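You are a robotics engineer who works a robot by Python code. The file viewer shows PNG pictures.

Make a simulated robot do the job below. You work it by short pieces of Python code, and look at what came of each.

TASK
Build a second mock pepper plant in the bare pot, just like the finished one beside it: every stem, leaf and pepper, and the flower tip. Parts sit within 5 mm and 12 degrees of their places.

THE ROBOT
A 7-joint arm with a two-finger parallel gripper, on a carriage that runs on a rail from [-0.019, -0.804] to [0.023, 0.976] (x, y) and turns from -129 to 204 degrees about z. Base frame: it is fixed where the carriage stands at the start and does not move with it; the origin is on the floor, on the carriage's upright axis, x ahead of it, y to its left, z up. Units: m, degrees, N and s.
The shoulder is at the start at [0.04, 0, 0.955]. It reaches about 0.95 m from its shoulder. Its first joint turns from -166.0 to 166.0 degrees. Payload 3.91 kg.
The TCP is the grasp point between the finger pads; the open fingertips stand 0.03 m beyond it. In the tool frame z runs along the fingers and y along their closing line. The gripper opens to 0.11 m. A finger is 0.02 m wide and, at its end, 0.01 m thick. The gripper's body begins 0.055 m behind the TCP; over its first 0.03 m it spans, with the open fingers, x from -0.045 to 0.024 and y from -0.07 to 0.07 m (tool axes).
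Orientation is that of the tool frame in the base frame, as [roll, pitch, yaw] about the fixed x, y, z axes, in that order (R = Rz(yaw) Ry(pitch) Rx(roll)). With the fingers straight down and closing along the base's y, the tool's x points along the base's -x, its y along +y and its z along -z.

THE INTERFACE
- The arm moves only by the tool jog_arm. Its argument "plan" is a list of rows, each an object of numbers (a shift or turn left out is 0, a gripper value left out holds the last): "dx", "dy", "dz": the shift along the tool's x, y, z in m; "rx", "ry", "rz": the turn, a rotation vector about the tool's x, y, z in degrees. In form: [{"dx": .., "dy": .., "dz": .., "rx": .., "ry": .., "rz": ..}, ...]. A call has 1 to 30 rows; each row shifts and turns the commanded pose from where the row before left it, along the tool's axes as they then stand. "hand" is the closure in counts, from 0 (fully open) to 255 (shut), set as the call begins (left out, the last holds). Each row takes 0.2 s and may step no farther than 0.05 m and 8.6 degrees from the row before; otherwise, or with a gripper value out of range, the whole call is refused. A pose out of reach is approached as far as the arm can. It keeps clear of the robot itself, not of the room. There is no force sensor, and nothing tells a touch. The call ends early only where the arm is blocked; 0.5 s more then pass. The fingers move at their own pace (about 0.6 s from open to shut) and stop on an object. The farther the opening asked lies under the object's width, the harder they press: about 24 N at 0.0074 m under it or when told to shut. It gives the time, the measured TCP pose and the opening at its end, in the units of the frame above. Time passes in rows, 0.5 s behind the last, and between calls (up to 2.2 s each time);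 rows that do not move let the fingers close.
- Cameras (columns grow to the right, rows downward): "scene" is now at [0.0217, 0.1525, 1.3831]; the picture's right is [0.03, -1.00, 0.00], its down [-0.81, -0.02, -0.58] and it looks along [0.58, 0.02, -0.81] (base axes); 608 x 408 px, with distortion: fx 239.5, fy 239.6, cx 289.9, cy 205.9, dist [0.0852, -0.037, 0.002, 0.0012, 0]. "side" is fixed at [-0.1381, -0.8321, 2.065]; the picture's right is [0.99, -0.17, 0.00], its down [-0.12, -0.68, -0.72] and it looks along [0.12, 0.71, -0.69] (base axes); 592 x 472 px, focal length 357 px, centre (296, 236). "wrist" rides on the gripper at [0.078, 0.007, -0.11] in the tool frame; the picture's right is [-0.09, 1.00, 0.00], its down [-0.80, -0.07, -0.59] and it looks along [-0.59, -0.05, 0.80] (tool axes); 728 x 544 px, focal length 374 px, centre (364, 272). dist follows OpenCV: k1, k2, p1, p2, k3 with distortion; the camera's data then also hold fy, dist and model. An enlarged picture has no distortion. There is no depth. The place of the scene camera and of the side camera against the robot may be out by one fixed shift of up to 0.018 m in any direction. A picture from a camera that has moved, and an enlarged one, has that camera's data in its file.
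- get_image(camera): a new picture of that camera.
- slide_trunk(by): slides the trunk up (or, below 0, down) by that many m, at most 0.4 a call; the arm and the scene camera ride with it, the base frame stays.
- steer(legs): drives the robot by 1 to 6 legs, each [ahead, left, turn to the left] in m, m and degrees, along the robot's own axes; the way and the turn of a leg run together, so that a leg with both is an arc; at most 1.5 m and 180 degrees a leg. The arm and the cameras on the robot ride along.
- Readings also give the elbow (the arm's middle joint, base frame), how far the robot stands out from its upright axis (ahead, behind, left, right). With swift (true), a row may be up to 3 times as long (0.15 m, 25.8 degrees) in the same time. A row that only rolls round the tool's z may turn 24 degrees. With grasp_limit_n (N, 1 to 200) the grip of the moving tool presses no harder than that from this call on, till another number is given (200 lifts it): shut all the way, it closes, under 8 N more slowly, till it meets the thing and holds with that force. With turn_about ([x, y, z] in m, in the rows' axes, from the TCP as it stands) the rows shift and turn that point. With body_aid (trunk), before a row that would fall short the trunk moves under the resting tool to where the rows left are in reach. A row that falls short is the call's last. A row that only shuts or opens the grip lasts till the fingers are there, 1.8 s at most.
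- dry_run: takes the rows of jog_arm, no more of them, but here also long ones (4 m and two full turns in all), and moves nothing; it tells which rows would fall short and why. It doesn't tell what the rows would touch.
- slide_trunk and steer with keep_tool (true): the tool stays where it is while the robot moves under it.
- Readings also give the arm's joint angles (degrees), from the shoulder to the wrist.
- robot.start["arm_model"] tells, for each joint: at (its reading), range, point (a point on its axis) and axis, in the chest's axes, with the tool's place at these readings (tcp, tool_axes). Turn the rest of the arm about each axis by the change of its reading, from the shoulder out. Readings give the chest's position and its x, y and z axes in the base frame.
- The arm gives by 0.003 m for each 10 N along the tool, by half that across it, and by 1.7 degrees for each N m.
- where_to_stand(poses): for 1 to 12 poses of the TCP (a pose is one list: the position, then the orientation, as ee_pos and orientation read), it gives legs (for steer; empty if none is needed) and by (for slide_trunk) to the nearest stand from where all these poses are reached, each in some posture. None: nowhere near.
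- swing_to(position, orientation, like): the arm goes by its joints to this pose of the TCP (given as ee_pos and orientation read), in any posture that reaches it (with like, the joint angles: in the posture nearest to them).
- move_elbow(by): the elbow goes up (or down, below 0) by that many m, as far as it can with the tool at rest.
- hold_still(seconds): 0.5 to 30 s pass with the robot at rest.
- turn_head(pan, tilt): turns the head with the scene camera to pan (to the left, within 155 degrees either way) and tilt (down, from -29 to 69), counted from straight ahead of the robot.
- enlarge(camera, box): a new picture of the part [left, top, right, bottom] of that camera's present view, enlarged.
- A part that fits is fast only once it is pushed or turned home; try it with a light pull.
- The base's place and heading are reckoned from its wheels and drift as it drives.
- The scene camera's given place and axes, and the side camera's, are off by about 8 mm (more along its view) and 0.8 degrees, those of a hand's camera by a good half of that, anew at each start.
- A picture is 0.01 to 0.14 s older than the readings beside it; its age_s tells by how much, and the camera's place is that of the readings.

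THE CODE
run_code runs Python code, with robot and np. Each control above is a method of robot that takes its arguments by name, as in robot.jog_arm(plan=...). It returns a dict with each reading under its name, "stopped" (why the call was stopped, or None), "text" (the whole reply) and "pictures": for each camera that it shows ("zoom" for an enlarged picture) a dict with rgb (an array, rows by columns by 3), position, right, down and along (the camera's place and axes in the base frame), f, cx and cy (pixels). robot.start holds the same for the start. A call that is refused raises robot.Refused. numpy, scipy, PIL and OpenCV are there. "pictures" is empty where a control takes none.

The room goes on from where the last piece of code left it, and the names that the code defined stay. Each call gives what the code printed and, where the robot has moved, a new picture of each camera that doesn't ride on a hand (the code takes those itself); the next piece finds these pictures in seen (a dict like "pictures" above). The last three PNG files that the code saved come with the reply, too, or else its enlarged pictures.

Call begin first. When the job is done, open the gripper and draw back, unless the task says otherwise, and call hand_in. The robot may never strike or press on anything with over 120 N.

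Request:
begin()

```text
The code runs in /workdir/runs/start0.
clock: 0.0
ee_pos: [0.0151, 0.4919, 1.025]
orientation: [-180.0, -0.1, -180.0]
gripper_width: 0.1101
joint angles: [-91.9, 15.7, 1.3, 93.2, -0.4, 71.1, 93.3]
elbow: [0.0328, 0.1377, 1.3099]
trunk travel left (down, up): [-0.4, 0.19]
robot x, y, heading: [-0.0027, -0.0003, -0.0]
stands out: [0.209, 0.209, 1.189, 1.016]
chest position: [-0.0001, 0.0008, 0.956]
chest axes: [[1.0, 0.0, 0.0], [0.0, 1.0, 0.0], [0.0, 0.0, 1.0]]
head pan, tilt: [1.6, 54.5]
at 0 s; pictures: scene, side
```

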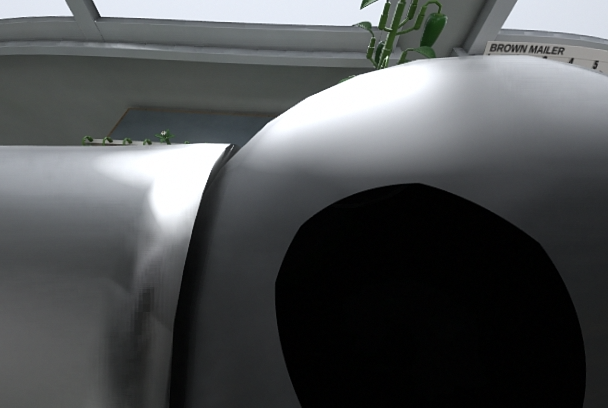

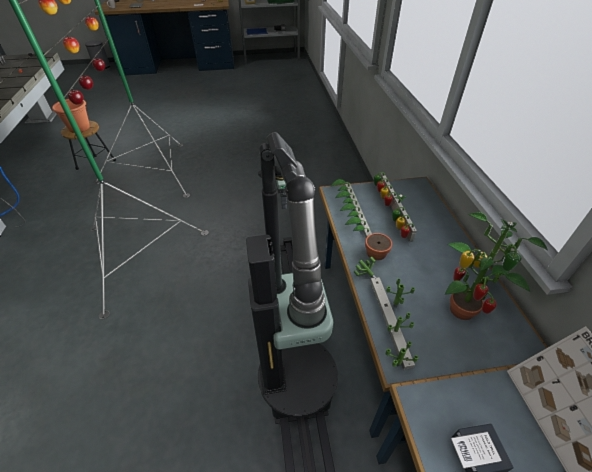

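```python
print(robot.start.keys())
for k,v in robot.start.items():
    if k not in('pictures','text'): print(k,v)
for c,p in robot.start['pictures'].items():
    print(c,{k:v for k,v in p.items() if k!='rgb'})
r=robot.enlarge(camera='side',box=[320,160,560,380])
print(r['text'])
r=robot.enlarge(camera='side',box=[430,200,560,330])
r=robot.enlarge(camera='side',box=[320,165,440,275])
```

```text
dict_keys(['stopped', 'text', 'clock', 'ee_pos', 'orientation', 'gripper_width', 'joint angles', 'elbow', 'trunk travel left (down, up)', 'robot x, y, heading', 'stands out', 'chest position', 'chest axes', 'head pan, tilt', 'pictures', 'arm_model'])
stopped None
clock 0.0
ee_pos [0.0151, 0.4919, 1.025]
orientation [-180.0, -0.1, -180.0]
gripper_width 0.1101
joint angles [-91.9, 15.7, 1.3, 93.2, -0.4, 71.1, 93.3]
elbow [0.0328, 0.1377, 1.3099]
trunk travel left (down, up) [-0.4, 0.19]
robot x, y, heading [-0.0027, -0.0003, -0.0]
stands out [0.209, 0.209, 1.189, 1.016]
chest position [-0.0001, 0.0008, 0.956]
chest axes [[1.0, 0.0, 0.0], [0.0, 1.0, 0.0], [0.0, 0.0, 1.0]]
head pan, tilt [1.6, 54.5]
arm_model {'at': [-91.89, 15.73, 1.3, 93.17, -0.37, 71.1, 93.25], 'range': [[-164.0, 164.0], [-84.0, 118.0], [-147.0, 147.0], [2.0, 147.0], [-164.0, 164.0], [-115.0, 115.0], [-172.0, 172.0]], 'point': [[0.04, 0.0, -0.16], [0.04, 0.0, 0.0], [0.039, 0.0309, 0.1097], [0.0346, 0.1393, 0.3555], [0.0279, 0.2603, 0.354], [0.0148, 0.4916, 0.2747], [0.0148, 0.4916, 0.2047]], 'axis': [[0.0, 0.0, -1.0], [-0.9995, -0.0329, 0.0], [-0.0089, 0.271, 0.9625], [-0.9985, -0.0547, 0.0061], [-0.0537, 0.9446, -0.3239], [-0.9984, -0.0568, 0.0], [0.0, 0.0, -1.0]], 'slides': [False, False, False, False, False, False, False], 'tcp': [0.0148, 0.4916, 0.0697], 'tool_axes': [[-1.0, 0.0, 0.0], [0.0, 1.0, 0.0], [0.0,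 0.0, -1.0]]}
scene {'position': array([0.0217, 0.1525, 1.3831]), 'right': array([ 0.0278, -0.9996,  0.    ]), 'down': array([-0.8134, -0.0226, -0.5813]), 'along': array([ 0.5811,  0.0162, -0.8137]), 'f': 239.5, 'cx': 289.9, 'cy': 205.9, 'fy': 239.6, 'dist': array([ 0.0852, -0.037 ,  0.002 ,  0.0012,  0.    ]), 'model': 'radial', 'age_s': 0.02}
wrist {'position': array([-0.0634,  0.4982,  1.1338]), 'right': array([9.010e-02, 9.959e-01, 1.000e-04]), 'down': array([ 0.8006, -0.0724,  0.5948]), 'along': array([ 0.5924, -0.0535, -0.8039]), 'f': 373.7, 'cx': 364.0, 'cy': 272.0, 'age_s': 0.032}
side {'position': array([-0.1381, -0.8321,  2.065 ]), 'right': array([ 0.9856, -0.1692,  0.    ]), 'down': array([-0.1176, -0.6847, -0.7193]), 'along': array([ 0.1217,  0.7089, -0.6947]), 'f': 357.3, 'cx': 296.0, 'cy': 236.0, 'age_s': 0.05}
2.15 times; it has an f, cx and cy of its own
at 0 s; pictures: 002_zoom.png, 003_zoom.png, 004_zoom.png
```

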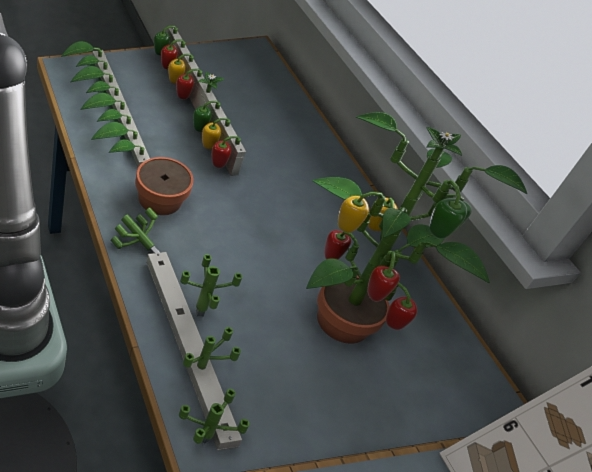

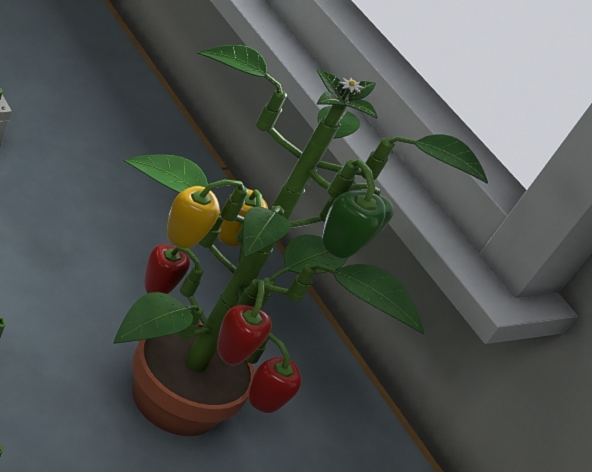

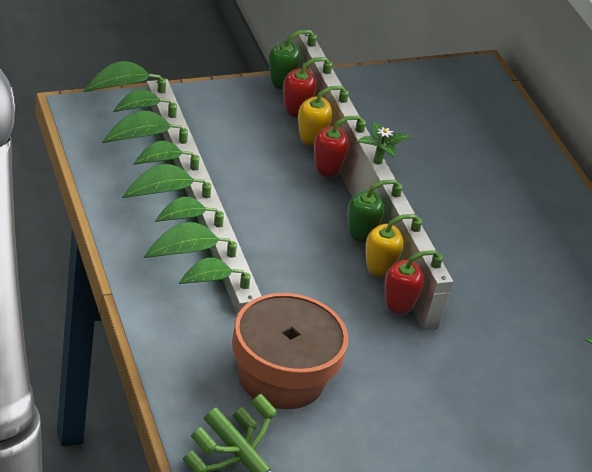

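```python
r=robot.enlarge(camera='side',box=[345,245,445,375])
r=robot.get_image(camera='wrist')
from PIL import Image
Image.fromarray(r['pictures']['wrist']['rgb']).save('w.png')
r2=robot.enlarge(camera='side',box=[345,245,445,375])
Image.fromarray(r2['pictures']['zoom']['rgb']).save('z.png')
print(r['text']); print(r2['pictures']['zoom'].keys(), r2['pictures']['zoom']['rgb'].shape)
import os;print(os.getcwd(),os.listdir('.'))
```

```text
taken
dict_keys(['position', 'right', 'down', 'along', 'f', 'cx', 'cy', 'age_s', 'rgb']) (472, 592, 3)
/workdir/runs/start0 ['now.json', '.link', '.new', '.mark', 'w.png', '.shown', 'z.png', 'printed.txt', 'pics']
at 0 s; pictures: w.png, z.png
```

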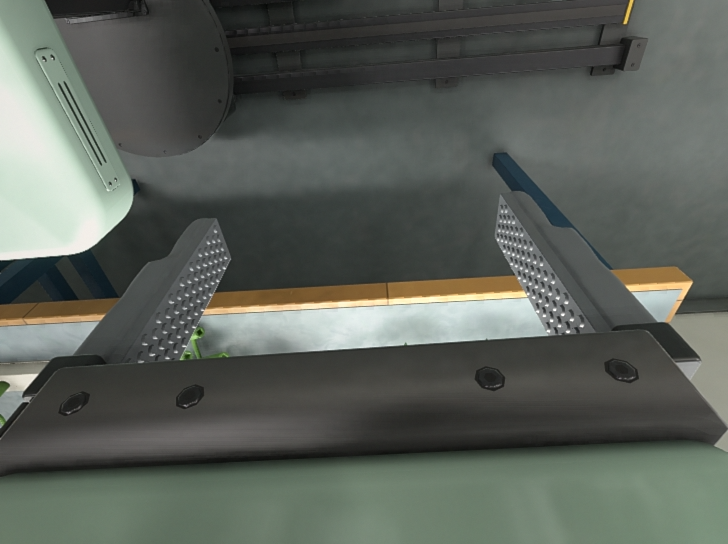

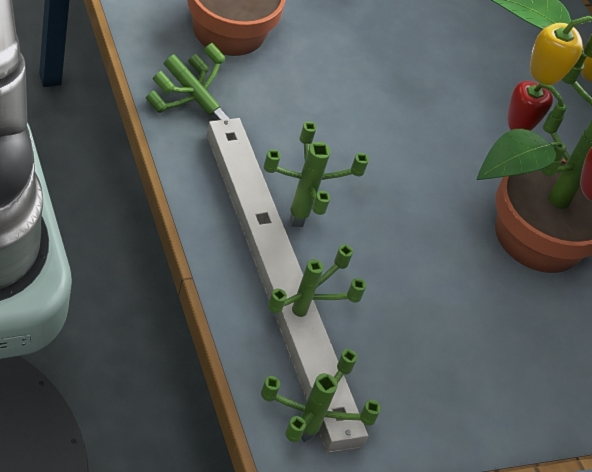

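```python
import numpy as np, cv2, json, pickle
from PIL import Image, ImageDraw
from scipy.spatial.transform import Rotation as Rot
np.set_printoptions(precision=4,suppress=True,linewidth=160)
def ray(p,u,v):
    x=(u-p['cx'])/p['f']; y=(v-p['cy'])/p.get('fy',p['f'])
    if 'dist' in p:
        K=np.array([[p['f'],0,p['cx']],[0,p['fy'],p['cy']],[0,0,1]])
        x,y=cv2.undistortPoints(np.array([[[u,v]]],float),K,np.array(p['dist'],float))[0,0]
    d=x*np.array(p['right'])+y*np.array(p['down'])+np.array(p['along'])
    return np.array(p['position'],float),d/np.linalg.norm(d)
def onz(p,u,v,z):
    o,d=ray(p,u,v); return o+d*(z-o[2])/d[2]
def tri(obs):
    A=np.zeros((3,3));b=np.zeros(3);rs=[]
    for p,u,v in obs:
        o,d=ray(p,u,v);M=np.eye(3)-np.outer(d,d);A+=M;b+=M@o;rs.append((o,M))
    X=np.linalg.solve(A,b)
    return X,np.array([np.linalg.norm(M@(X-o)) for o,M in rs])
def proj(p,X):
    X=np.atleast_2d(X)-np.array(p['position'])
    c=np.stack([X@np.array(p['right']),X@np.array(p['down']),X@np.array(p['along'])],1)
    if 'dist' in p:
        K=np.array([[p['f'],0,p['cx']],[0,p['fy'],p['cy']],[0,0,1]])
        return cv2.projectPoints(c,np.zeros(3),np.zeros(3),K,np.array(p['dist'],float))[0][:,0]
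    return np.stack([p['cx']+p['f']*c[:,0]/c[:,2],p['cy']+p['f']*c[:,1]/c[:,2]],1)
S=robot.start['pictures']['side']; W=r['pictures']['wrist']
print(tri([(S,320,186),(W,692,283)]))
print(tri([(S,334,253),(W,387,285)]))
for z in (0.7,0.75):
  print(z)
  for n,uv in dict(c1=(320,186),c2=(428,178),c3=(390,386),pot=(378,252),plant=(465,310),rackA=(376,279),rackB=(410,366),leafA=(348,185),leafB=(368,235),pepA=(383,176),pepB=(413,238)).items():
    print(n,onz(S,*uv,z))
```

```text
(array([0.3194, 0.9513, 0.7147]), array([0.0124, 0.0124]))
(array([0.3196, 0.4926, 0.6212]), array([0.0226, 0.0226]))
0.7
c1 [0.3315 0.9909 0.7   ]
c2 [1.0544 0.9571 0.7   ]
c3 [ 0.3161 -0.3159  0.7   ]
pot [0.5053 0.3686 0.7   ]
plant [ 0.7736 -0.0441  0.7   ]
rackA [0.4354 0.1963 0.7   ]
rackB [ 0.4233 -0.2529  0.7   ]
leafA [0.5119 0.9709 0.7   ]
leafB [0.4937 0.5014 0.7   ]
pepA [0.7691 1.0294 0.7   ]
pepB [0.7289 0.437  0.7   ]
0.75
c1 [0.3143 0.9241 0.75  ]
c2 [1.0107 0.8916 0.75  ]
c3 [ 0.2994 -0.3348  0.75  ]
pot [0.4817 0.3246 0.75  ]
plant [ 0.7402 -0.0729  0.75  ]
rackA [0.4144 0.1586 0.75  ]
rackB [ 0.4028 -0.2742  0.75  ]
leafA [0.4881 0.9049 0.75  ]
leafB [0.4706 0.4526 0.75  ]
pepA [0.7359 0.9613 0.75  ]
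pepB [0.6971 0.3906 0.75  ]
at 0 s; pictures: none, as the robot has not moved
```

```python
def RofO(o): return Rot.from_euler('xyz',o,degrees=True).as_matrix()
def OofR(R): return Rot.from_matrix(R).as_euler('xyz',degrees=True)
ST={'last':robot.start}
def upd(r):
    if 'ee_pos' in r: ST['last']=r
    return r
def pose():
    r=ST['last']; return np.array(r['ee_pos'],float),RofO(r['orientation'])
def brief(r=None):
    r=r or ST['last']
    print('t',r['clock'],'pos',r['ee_pos'],'ori',r['orientation'],'w',r['gripper_width'],'q',r['joint angles'],'base',r['robot x, y, heading'],'chestz',r['chest position'][2],'elb',r['elbow'],'STOP' if r['stopped'] else '',r['stopped'] or '')
def rows_between(p0,R0,p1,R1,step=0.04,astep=7.0,nmin=1):
    rv=Rot.from_matrix(R0.T@R1).as_rotvec()
    n=int(max(nmin,np.ceil(np.linalg.norm(p1-p0)/step),np.ceil(np.degrees(np.linalg.norm(rv))/astep)))
    rows=[];R=R0.copy();dR=Rot.from_rotvec(rv/n).as_matrix()
    for i in range(n):
        d=R.T@((p1-p0)/n);a=np.degrees(rv/n)
        rows.append(dict(dx=float(d[0]),dy=float(d[1]),dz=float(d[2]),rx=float(a[0]),ry=float(a[1]),rz=float(a[2])))
        R=R@dR
    return rows
def plan_rows(wps,step=0.04,astep=7.0):
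    p,R=pose();rows=[]
    for p1,R1 in wps:
        p1=np.array(p1,float); R1=R if R1 is None else R1
        rows+=rows_between(p,R,p1,R1,step,astep);p,R=p1,R1
    return rows
def go(p1,R1=None,step=0.04,astep=7.0,v=True,**kw):
    return gow([(p1,R1)],step,astep,v,**kw)
def gow(wps,step=0.04,astep=7.0,v=True,**kw):
    rows=plan_rows(wps,step,astep)
    for i in range(0,len(rows),30):
        r=upd(robot.jog_arm(plan=rows[i:i+30],**kw))
        if r['stopped']: print('STOPPED',r['text']);break
    if v: brief()
    return r
def dry(wps):
    rows=plan_rows(wps,0.5,60)
    r=robot.dry_run(plan=rows);print(r['text']);return r
W0=robot.start['pictures']['wrist'];p0,R0=np.array(robot.start['ee_pos']),RofO(robot.start['orientation'])
Rtc=R0.T@np.stack([W0['right'],W0['down'],W0['along']],1);ttc=R0.T@(W0['position']-p0)
u,s,vt=np.linalg.svd(Rtc);Rtc=u@vt
print(Rtc,ttc)
RD=np.array([[-1,0,0],[0,1,0],[0,0,-1.]])
def Rz(a): return Rot.from_euler('z',a,degrees=True).as_matrix()
def Ry(a): return Rot.from_euler('y',a,degrees=True).as_matrix()
def Rx(a): return Rot.from_euler('x',a,degrees=True).as_matrix()
PICS={}
def snap(name,cam='wrist',box=None,save=True):
    r=robot.get_image(camera=cam) if box is None else robot.enlarge(camera=cam,box=[int(b) for b in box])
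    p=dict(r['pictures'][cam if box is None else 'zoom']);p['ee']=pose();p['cam']=cam;p['base']=ST['last']['robot x, y, heading'];p['q']=ST['last']['joint angles']
    PICS[name]=p
    if save: Image.fromarray(p['rgb']).save(name+'.png')
    return p
dry([((0.40,0.35,1.1),RD),((0.42,0.1,1.1),RD@Ry(15))])
r=gow([((0.35,0.42,1.10),RD)])
snap('a1')
```

```text
[[-0.0901 -0.7996 -0.5938]
 [ 0.9959 -0.0724 -0.0535]
 [-0.0002 -0.5962  0.8028]] [ 0.0787  0.0063 -0.1087]
every row is in reach
t 2.3 pos [0.346, 0.4176, 1.1031] ori [-180.0, -0.2, -179.9] w 0.1101 q [-60.4, 18.7, -9.3, 76.8, 3.1, 84.8, 51.3] base [-0.0027, -0.0003, -0.0] chestz 0.956 elb [0.1245, 0.1328, 1.3023]
at 2 s; pictures: scene, side, a1.png
```

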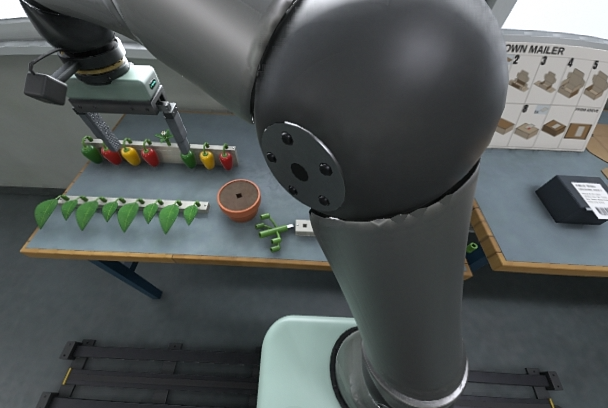

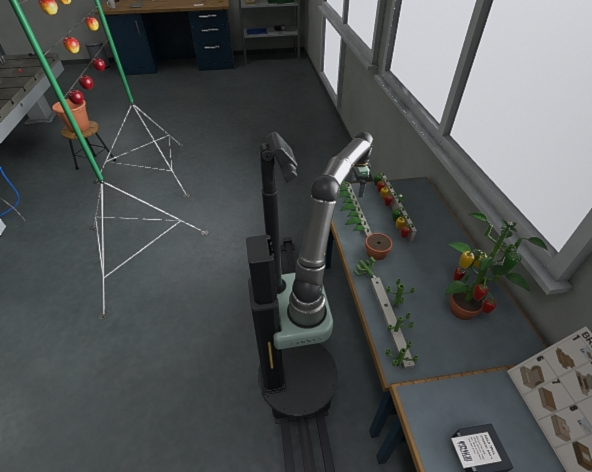

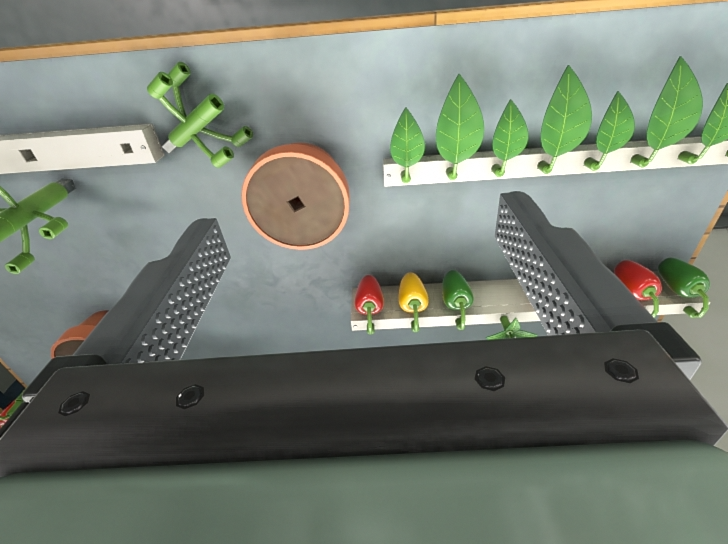

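```python
brief(upd(robot.hold_still(seconds=1)))
go((0.36,0.15,1.05),RD@Ry(10))
snap('a2')
go((0.36,-0.12,1.05),RD@Ry(10))
snap('a3')
brief(upd(robot.hold_still(seconds=1)))
```

```text
t 3.3 pos [0.3465, 0.4179, 1.103] ori [-180.0, -0.1, -180.0] w 0.1101 q [-60.5, 18.7, -9.3, 76.8, 3.0, 84.8, 51.4] base [-0.0027, -0.0003, -0.0] chestz 0.956 elb [0.1237, 0.1332, 1.3043]  
t 5.2 pos [0.3656, 0.148, 1.0458] ori [179.9, -9.9, -180.0] w 0.1101 q [-41.4, 0.2, -18.9, 109.7, 3.9, 79.3, 21.4] base [-0.0027, -0.0003, -0.0] chestz 0.956 elb [0.0776, 0.0125, 1.3331]  
t 7.0 pos [0.3546, -0.116, 1.0522] ori [179.9, -9.8, -180.0] w 0.1101 q [-28.7, -4.7, -44.6, 112.5, -6.0, 80.4, -14.0] base [-0.0027, -0.0003, -0.0] chestz 0.9562 elb [0.0483, -0.0227, 1.3362]  
t 8.0 pos [0.3542, -0.1182, 1.051] ori [-179.8, -9.8, 180.0] w 0.1101 q [-28.8, -4.8, -44.5, 112.5, -6.2, 80.4, -13.8] base [-0.0027, -0.0003, -0.0] chestz 0.9562 elb [0.0495, -0.0259, 1.3358]
at 8 s; pictures: scene, side, a2.png, a3.png
```

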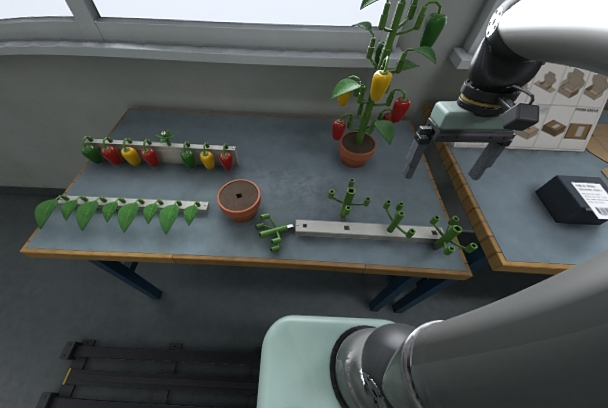

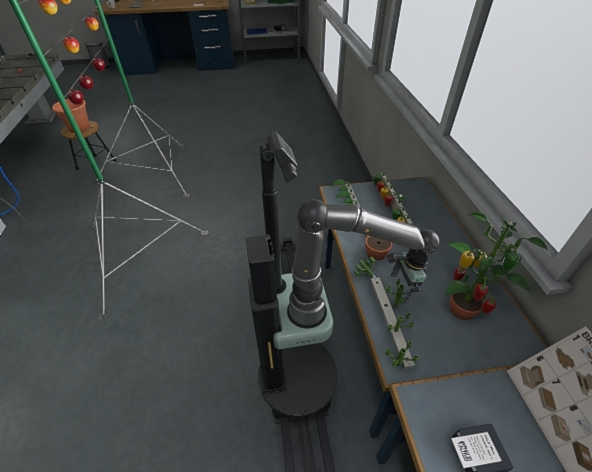

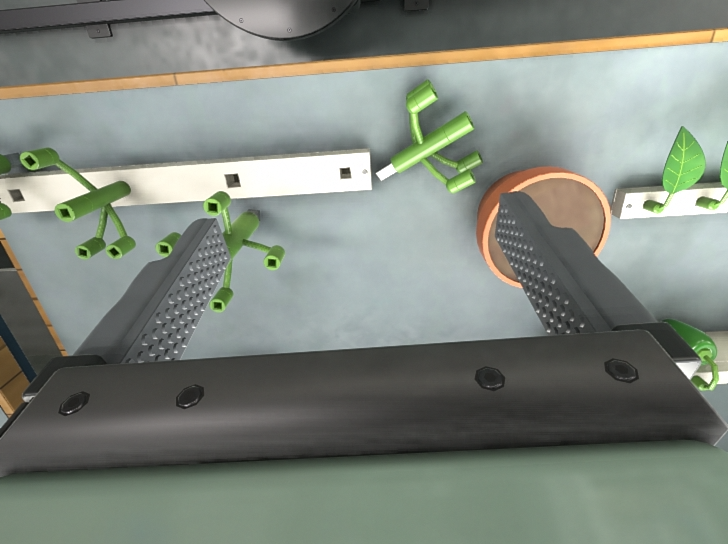

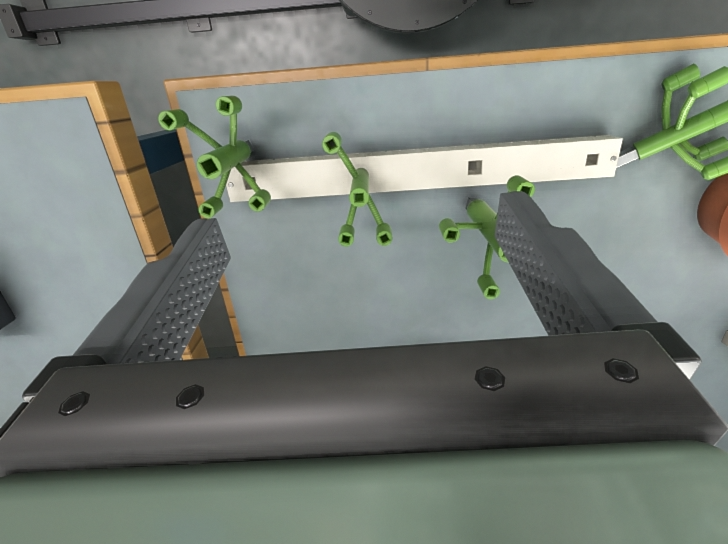

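```python
for i in range(3):
    go((0.36,-0.12,1.05),RD@Ry(10))
brief(upd(robot.jog_arm(plan=[{}])))
brief(upd(robot.jog_arm(plan=[{}])))
snap('s1','scene',[250,170,490,280])
snap('s2','scene',[310,0,470,180])
snap('a4','wrist',[140,70,420,270])
```

```text
t 8.5 pos [0.3613, -0.1187, 1.0506] ori [-179.8, -9.9, 180.0] w 0.1101 q [-28.5, -3.2, -45.0, 111.6, -5.2, 80.2, -14.9] base [-0.0027, -0.0003, -0.0] chestz 0.9562 elb [0.0554, -0.0217, 1.3329]  
t 8.8 pos [0.36, -0.1195, 1.0506] ori [179.6, -9.8, -179.9] w 0.1101 q [-28.3, -3.2, -45.2, 111.6, -4.8, 80.3, -15.5] base [-0.0027, -0.0003, -0.0] chestz 0.9562 elb [0.0577, -0.0218, 1.3339]  
t 9.4 pos [0.3599, -0.1191, 1.0499] ori [-179.8, -10.3, -180.0] w 0.1101 q [-28.2, -2.8, -45.3, 111.5, -5.2, 80.4, -15.5] base [-0.0027, -0.0003, -0.0] chestz 0.9562 elb [0.0581, -0.0211, 1.3341]  
t 9.7 pos [0.3599, -0.119, 1.0499] ori [-179.8, -10.3, -180.0] w 0.1101 q [-28.2, -2.8, -45.3, 111.5, -5.2, 80.4, -15.5] base [-0.0027, -0.0003, -0.0] chestz 0.9562 elb [0.0581, -0.0211, 1.3341]  
t 10.0 pos [0.3599, -0.119, 1.0499] ori [-179.8, -10.3, -180.0] w 0.1101 q [-28.2, -2.8, -45.3, 111.5, -5.2, 80.4, -15.5] base [-0.0027, -0.0003, -0.0] chestz 0.9562 elb [0.0585, -0.0206, 1.3337]
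at 10 s; pictures: scene, side, s1.png, s2.png, a4.png
```

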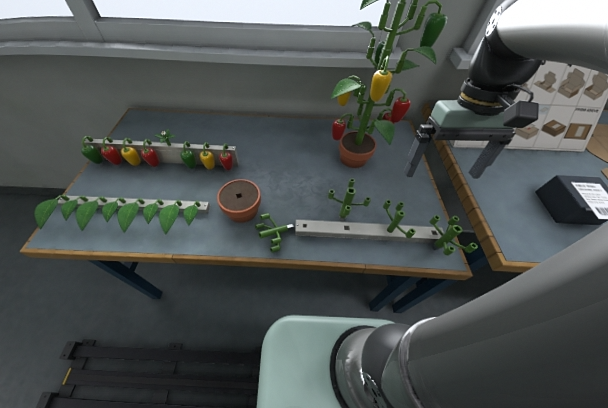

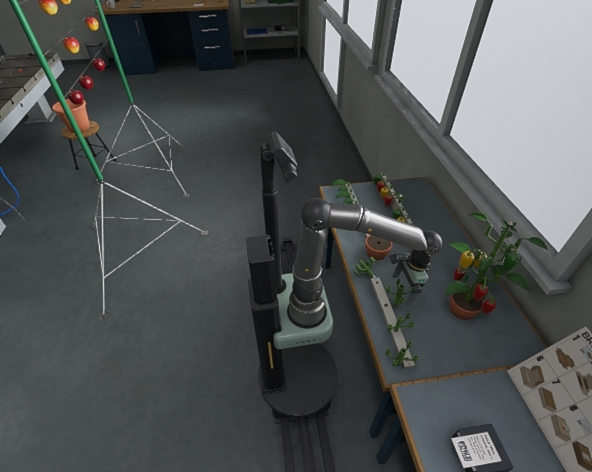

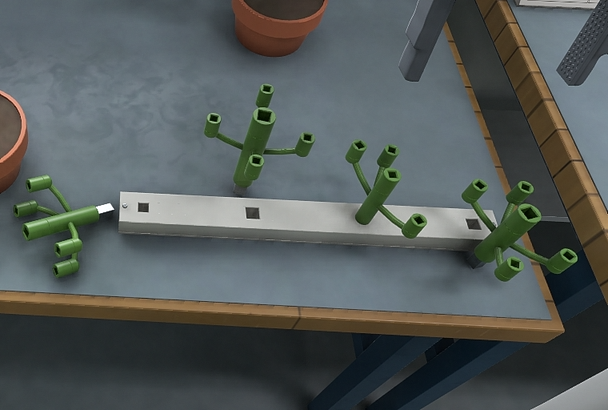

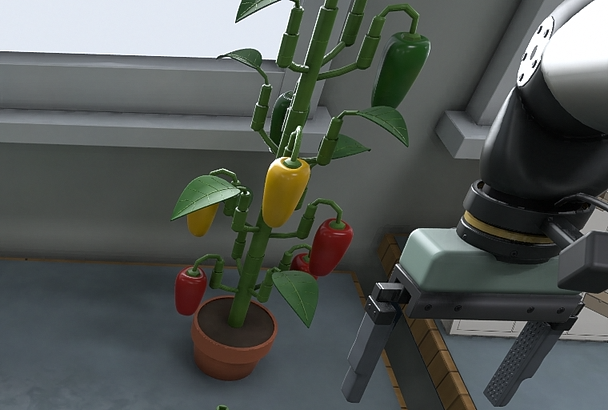

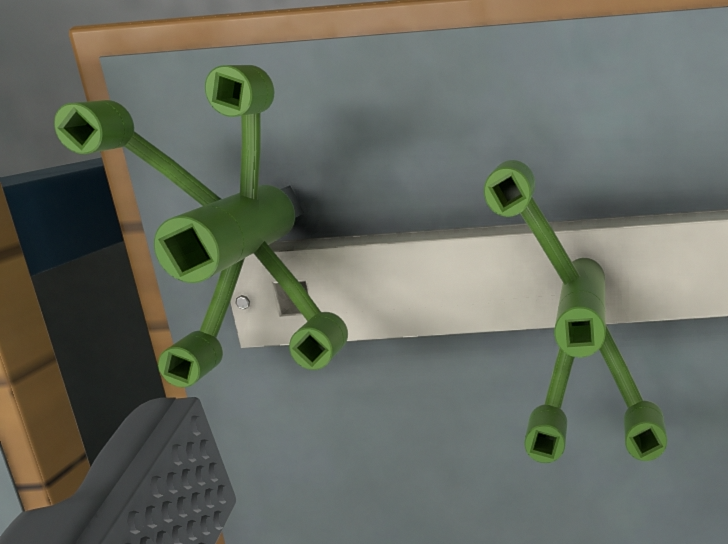

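```python
import time
upd(robot.turn_head(pan=-15,tilt=28))
p=snap('s3','scene')
print(p['position'])
snap('s4','scene',[200,40,420,330])
snap('sd1','side',[440,205,550,325])
```

```text
[0.0448 0.1199 1.4313]
at 11 s; pictures: scene, side, s3.png, s4.png, sd1.png
```

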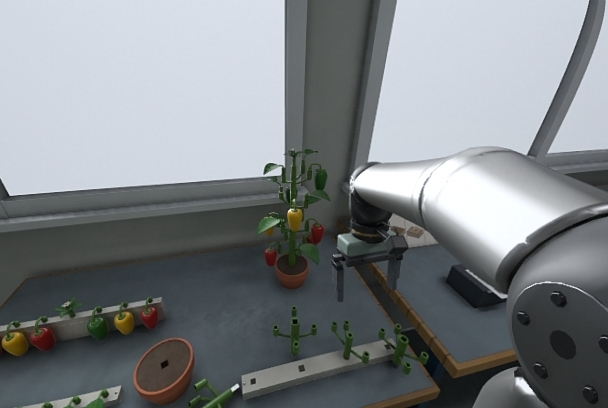

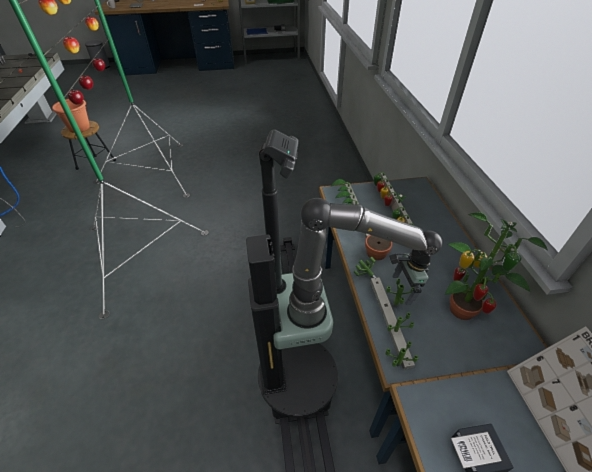

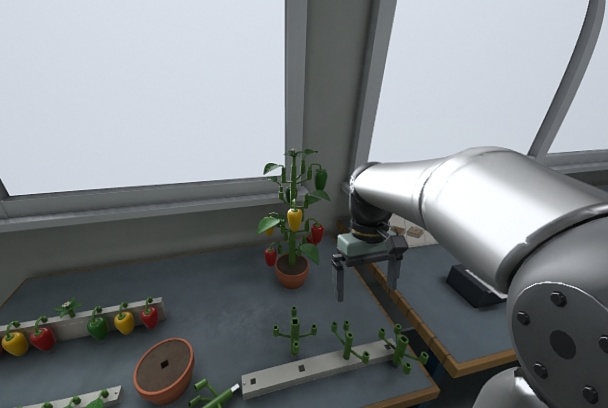

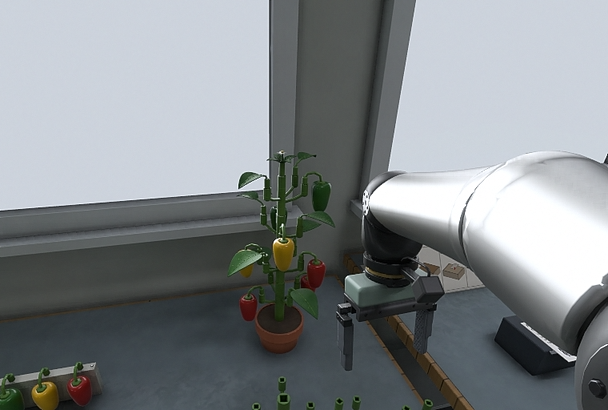

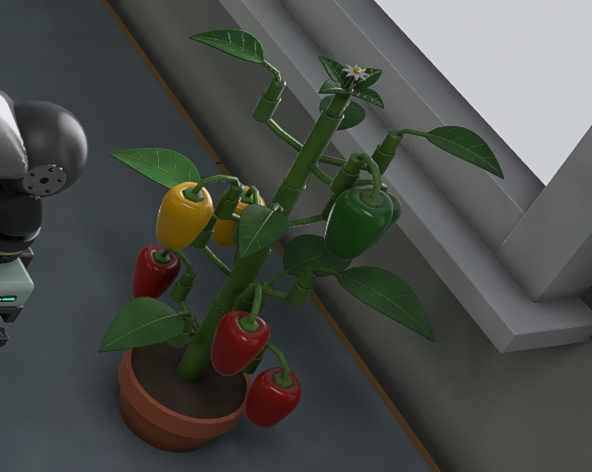

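```python
P=PICS
print('flower',tri([(P['s4'],281,154),(P['sd1'],355,73)]))
print('base',tri([(P['s4'],280,319),(P['sd1'],189,372)]))
print('yellow top',tri([(P['s4'],284,240),(P['sd1'],192,192)]))
print('green top',tri([(P['s4'],322,182),(P['sd1'],370,200)]))
print('pot hole',tri([(P['a1'],296,204),(robot.start['pictures']['side'],378.8,242.8)]))
print('rack hole',tri([(P['a1'],126,148),(P['a2'],346,173),(P['a3'],591,159)]))
print('rack hole2',tri([(P['a1'],28,155),(P['a2'],233,180),(P['a3'],475,167)]))
print('corner',tri([(P['a2'],175,73),(P['a3'],427,58)]))
```

```text
flower (array([ 0.7283, -0.0692,  1.2458]), array([0.0078, 0.0078]))
base (array([ 0.7262, -0.0679,  0.8097]), array([0.0108, 0.0108]))
yellow top (array([ 0.6393, -0.0517,  1.094 ]), array([0.0079, 0.0079]))
green top (array([ 0.7129, -0.1576,  1.1822]), array([0.0075, 0.0075]))
pot hole (array([0.4672, 0.3258, 0.8122]), array([0.0089, 0.0089]))
rack hole (array([0.3901, 0.1227, 0.7573]), array([0.0014, 0.0011, 0.0022]))
rack hole2 (array([ 0.3876, -0.0013,  0.7579]), array([0.0015, 0.0004, 0.0018]))
corner (array([ 0.2776, -0.0478,  0.7247]), array([0.0012, 0.0012]))
at 11 s; pictures: none, as the robot has not moved
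```

```python
def lookpose(cam,tgt,xhint=(-1,0,-1),pix=(364,150)):
    cam=np.array(cam,float);d=np.array(tgt,float)-cam;d/=np.linalg.norm(d)
    dt=Rtc@np.array([(pix[0]-364)/373.7,(pix[1]-272)/373.7,1]);dt/=np.linalg.norm(dt)
    def fr(a,b):
        b=np.array(b,float);b=b-a*(a@b);b/=np.linalg.norm(b);return np.stack([a,b,np.cross(a,b)],1)
    R=fr(d,xhint)@fr(dt,(1,0,0)).T
    return cam-R@ttc,R
MP=np.array([0.726,-0.068])
a=lookpose((0.27,-0.07,1.2),(0.726,-0.068,1.0),(0,0,-1))
print(a[0],OofR(a[1]))
upd(robot.slide_trunk(by=0.15));brief()
dry([a])
```

```text
[ 0.4035 -0.0725  1.1854] [ 178.2856   47.877  -179.7487]
t 13.6 pos [0.3607, -0.1201, 1.1981] ori [-179.8, -10.3, -180.0] w 0.1101 q [-28.5, -2.9, -45.5, 111.5, -5.2, 80.4, -15.5] base [-0.0027, -0.0003, -0.0] chestz 1.1048 elb [0.06, -0.0212, 1.4854]  
every row is in reach
at 14 s; pictures: scene, side
```

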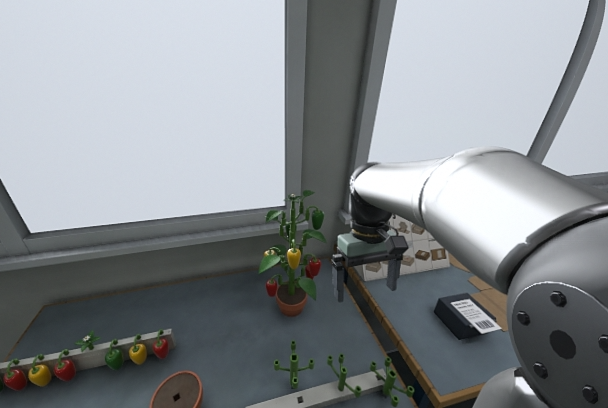

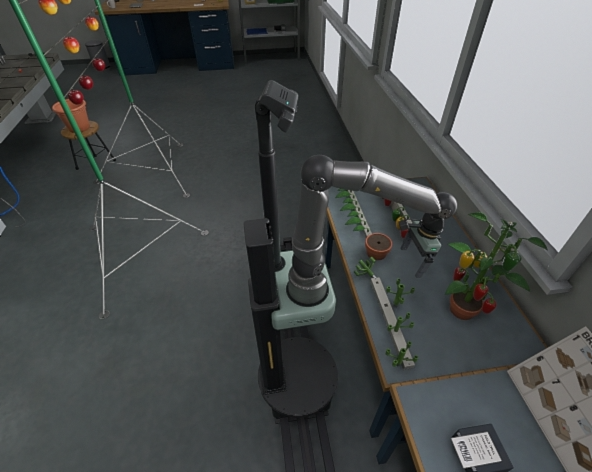

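```python
def flip(p):
    q=dict(p);h,w=p['rgb'].shape[:2]
    q['rgb']=p['rgb'][::-1,::-1].copy();q['right']=-np.array(p['right']);q['down']=-np.array(p['down']);q['cx']=w-p['cx'];q['cy']=h-p['cy'];q['flip']=not p.get('flip',False)
    return q
def snapf(name,box=None,save=True):
    p=flip(snap(name,'wrist',box,False));PICS[name]=p
    if save: Image.fromarray(p['rgb']).save(name+'.png')
    return p
def wcam():
    p,R=pose();Rc=R@Rtc
    return dict(position=p+R@ttc,right=Rc[:,0],down=Rc[:,1],along=Rc[:,2],f=373.7,cx=364.,cy=272.)
def boxat(X,zoom):
    u,v=proj(wcam(),X)[0];w=728/zoom/2;h=544/zoom/2
    u=min(max(u,w),728-w);v=min(max(v,h),544-h)
    return [round(u-w),round(v-h),round(u+w),round(v+h)]
go(*a);upd(robot.hold_still(seconds=0.5))
snapf('m1')
snapf('m1a',boxat((0.726,-0.068,1.14),2.4))
snapf('m1b',boxat((0.726,-0.068,0.93),2.4))
```

```text
t 15.8 pos [0.4045, -0.0728, 1.1887] ori [177.8, 47.7, 179.6] w 0.1101 q [-24.6, -27.4, -33.4, 141.5, -14.9, 15.1, 0.1] base [-0.0027, -0.0003, -0.0] chestz 1.1055 elb [-0.082, -0.0822, 1.4576]
at 16 s; pictures: scene, side, m1.png, m1a.png, m1b.png
```

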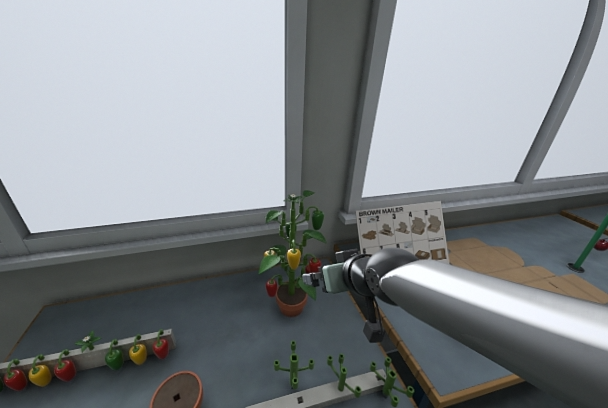

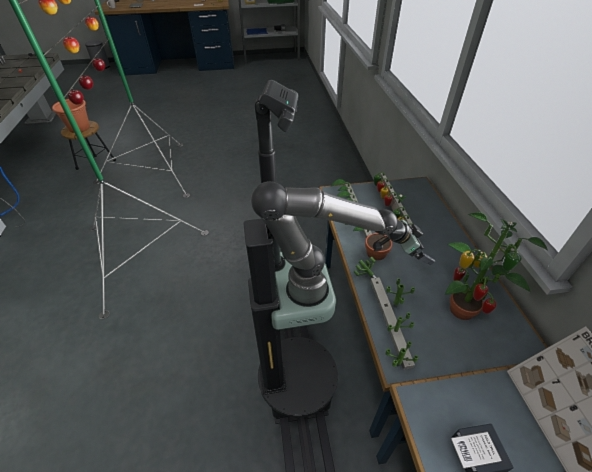

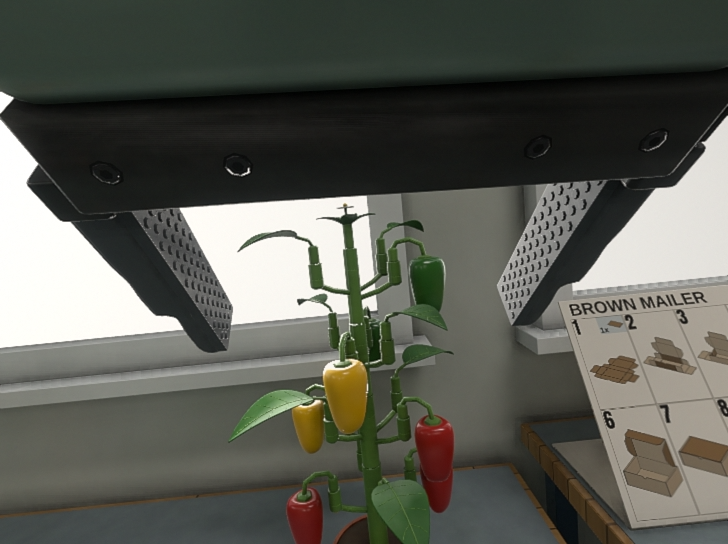

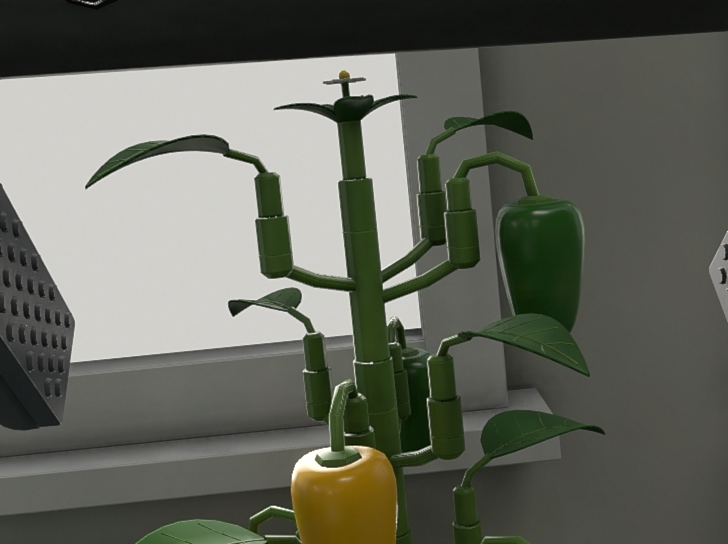

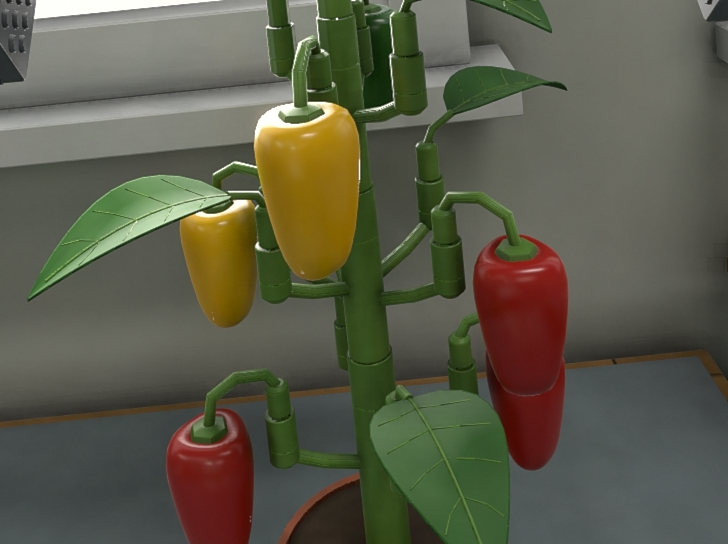

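```python
b=lookpose((0.42,0.28,1.30),(0.726,-0.068,1.0),(0,0,-1))
c=lookpose((0.70,0.36,1.28),(0.726,-0.068,1.0),(0,0,-1))
print(b[0],c[0])
dry([b,c])
go(*b);upd(robot.hold_still(seconds=0.5))
snapf('m2',save=False)
snapf('m2a',boxat((0.726,-0.068,1.14),2.4))
snapf('m2b',boxat((0.726,-0.068,0.94),2.4))
```

```text
[0.5032 0.1808 1.2642] [0.7048 0.2308 1.2436]
would fall short: row 2 (row 2: joint 6 at its end (1 is at the shoulder); short by 0.046 m and 9.0 degrees; no clear posture reaches the last pose from here; with body_aid the robot looks for a place from which the rows are in reach)
t 18.4 pos [0.5043, 0.1827, 1.2616] ori [178.4, 39.0, 131.6] w 0.1101 q [4.9, 14.9, 50.2, 93.4, -51.0, 81.9, 102.2] base [-0.0027, -0.0003, -0.0] chestz 1.1051 elb [0.1636, 0.0222, 1.4664]
at 19 s; pictures: scene, side, m2a.png, m2b.png
```

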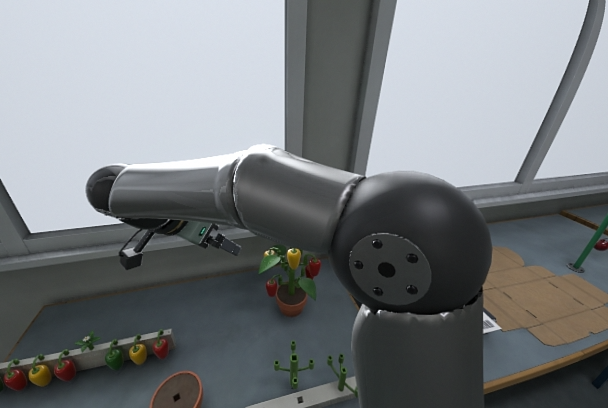

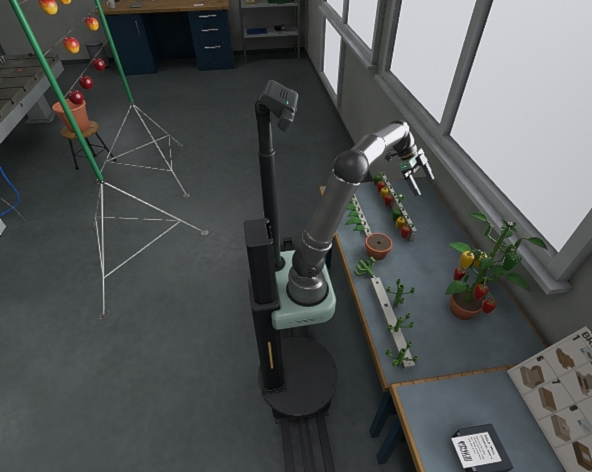

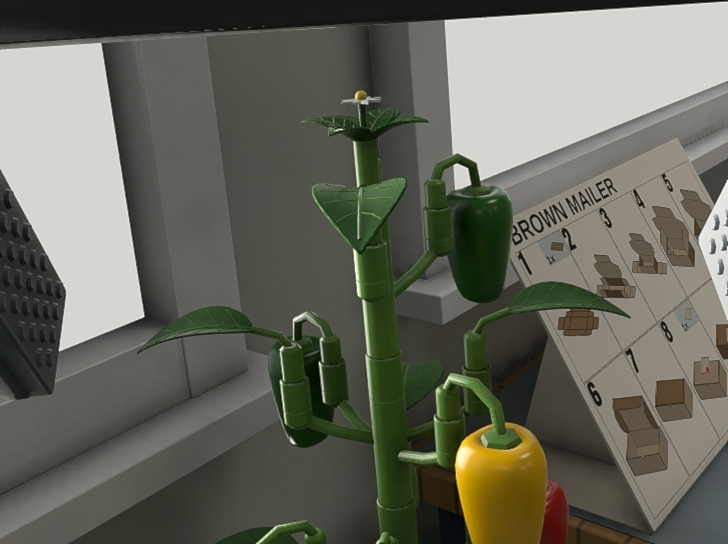

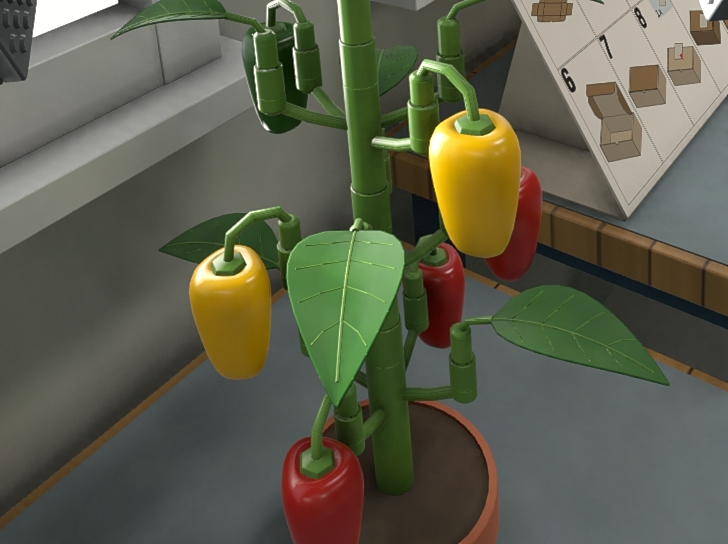

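```python
c=lookpose((0.62,0.25,1.36),(0.726,-0.068,1.0),(-0.5,0,-1))
d=lookpose((0.56,-0.05,1.52),(0.726,-0.068,1.05),(-1,0,0),pix=(364,170))
print(c[0],d[0],OofR(d[1]))
dry([c]);
upd(robot.slide_trunk(by=0.035))
dry([c,d])
```

```text
[0.673  0.1478 1.2909] [ 0.6352 -0.0568  1.4089] [-179.8065   -1.8005  179.931 ]
would fall short: row 1 (row 1: joint 6 at its end (1 is at the shoulder); short by 0.021 m and 3.0 degrees; no clear posture reaches the last pose from here; it does with the tool turned by [21.0, -19.0, 10.0] degrees about the base axes; with body_aid the robot looks for a place from which the rows are in reach)
would fall short: row 1, 2 (row 1: joint 6 at its end (1 is at the shoulder); short by 0.01 m and 2.0 degrees; no clear posture reaches the last pose from here; it does with the tool turned by [0.0, -30.0, 0.0] degrees about the base axes; with body_aid the robot looks for a place from which the rows are in reach)
at 20 s; pictures: scene, side
```

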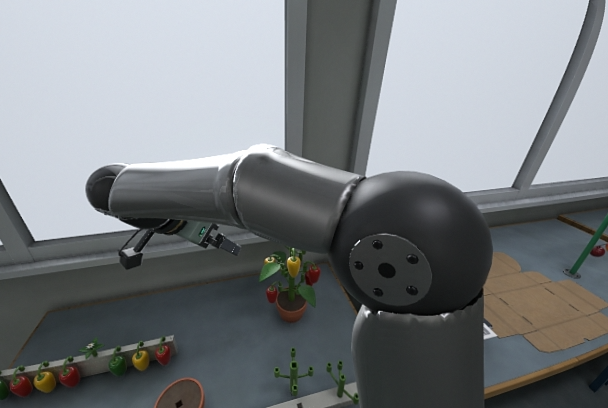

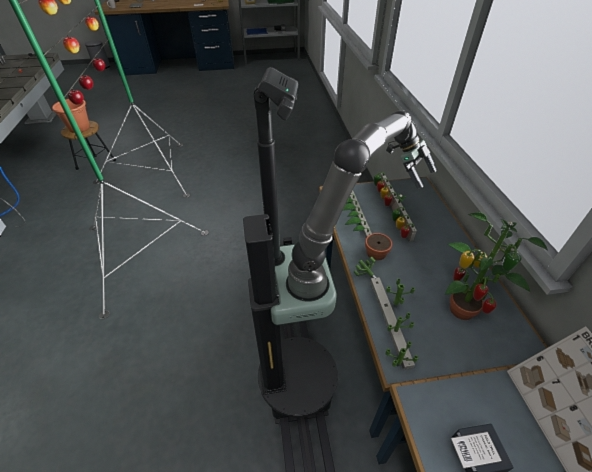

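```python
from scipy.optimize import least_squares
AM=robot.start['arm_model'];Q0=np.array(AM['at']);QR=np.array(AM['range']);AP=np.array(AM['point']);AA=np.array(AM['axis']);AA=AA/np.linalg.norm(AA,axis=1)[:,None]
def rodr(a,t):
    K=np.array([[0,-a[2],a[1]],[a[2],0,-a[0]],[-a[1],a[0],0]]);return np.eye(3)+np.sin(t)*K+(1-np.cos(t))*K@K
def fk(q,chest=None,full=False):
    if chest is None: chest=(np.array(ST['last']['chest position']),np.array(ST['last']['chest axes']).T)
    R=chest[1].copy();t=chest[0].copy();pts=[];axs=[]
    for i in range(7):
        pts.append(R@AP[i]+t);axs.append(R@AA[i])
        Ri=rodr(AA[i],np.radians(q[i]-Q0[i]));t=t+R@(AP[i]-Ri@AP[i]);R=R@Ri
    p=R@np.array(AM['tcp'])+t;Rt=R@np.array(AM['tool_axes']).T
    return (p,Rt,np.array(pts),np.array(axs)) if full else (p,Rt)
def ik(p,R,q0=None,chest=None,margin=3,w=0.0002):
    q0=np.array(ST['last']['joint angles'] if q0 is None else q0,float)
    lo,hi=QR[:,0]+margin,QR[:,1]-margin
    def f(q):
        a,b=fk(q,chest);return np.r_[a-p,0.3*Rot.from_matrix(b@R.T).as_rotvec(),w*np.radians(q-q0)*10]
    s=least_squares(f,np.clip(q0,lo+1e-3,hi-1e-3),bounds=(lo,hi),x_scale=30)
    return s.x,np.linalg.norm(s.fun[:6])
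print(fk(ST['last']['joint angles'])[0],pose()[0])
for cam,pix in [((0.58,-0.06,1.48),(364,60)),((0.52,-0.06,1.50),(364,100)),((0.55,0.1,1.46),(364,100)),((0.55,-0.22,1.46),(364,100))]:
    d=lookpose(cam,(0.726,-0.068,1.05),(-1,0,0),pix=pix)
    print(cam,d[0],OofR(d[1]),ik(*d))
```

```text
[0.5035 0.1815 1.2972] [0.5031 0.1817 1.2976]
(0.58, -0.06, 1.48) [ 0.6792 -0.0668  1.3897] [-179.5344   11.7449 -179.7784] (array([ 12.2015,  49.3743,  54.6559,  12.1822, -47.9776, 110.4956,  -0.7406]), np.float64(0.006971609743357424))
(0.52, -0.06, 1.5) [ 0.6208 -0.0658  1.4114] [ 179.972    12.7565 -179.7694] (array([ 32.1875,  37.1851,  65.9272,  42.2916, -39.8175, 102.4777,   9.5316]), np.float64(6.172863522838847e-05))
(0.55, 0.1, 1.46) [0.6461 0.0605 1.3749] [-158.4918    9.0881 -176.2419] (array([  3.9997,  40.5211,  49.259 ,  37.9968, -56.1015, 108.1234,  15.5865]), np.float64(0.00011153826999821254))
(0.55, -0.22, 1.46) [ 0.6465 -0.1916  1.371 ] [158.2937   9.4543 176.4606] (array([ 30.6714,  50.8802,  43.2202,  14.3089, -11.466 , 112.    ,  -6.6483]), np.float64(0.011219644152650596))
at 20 s; pictures: none, as the robot has not moved
```

```python
d=lookpose((0.52,-0.06,1.50),(0.726,-0.068,1.05),(-1,0,0),pix=(364,100))
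wp=[((0.52,0.15,1.40),b[1]),d]
dry(wp)
gow(wp);upd(robot.hold_still(seconds=0.5))
snapf('m3',save=False)
snapf('m3a',boxat((0.726,-0.068,1.08),2.0))
snapf('m3b',boxat((0.726,-0.068,1.24),6))
```

```text
every row is in reach
t 22.5 pos [0.6225, -0.0668, 1.4102] ori [179.8, 12.9, -179.8] w 0.1101 q [28.4, 33.4, 50.4, 42.7, -28.5, 99.3, 5.4] base [-0.0027, -0.0003, -0.0] chestz 1.1403 elb [0.2549, -0.0829, 1.4457]
at 23 s; pictures: scene, side, m3a.png, m3b.png
```

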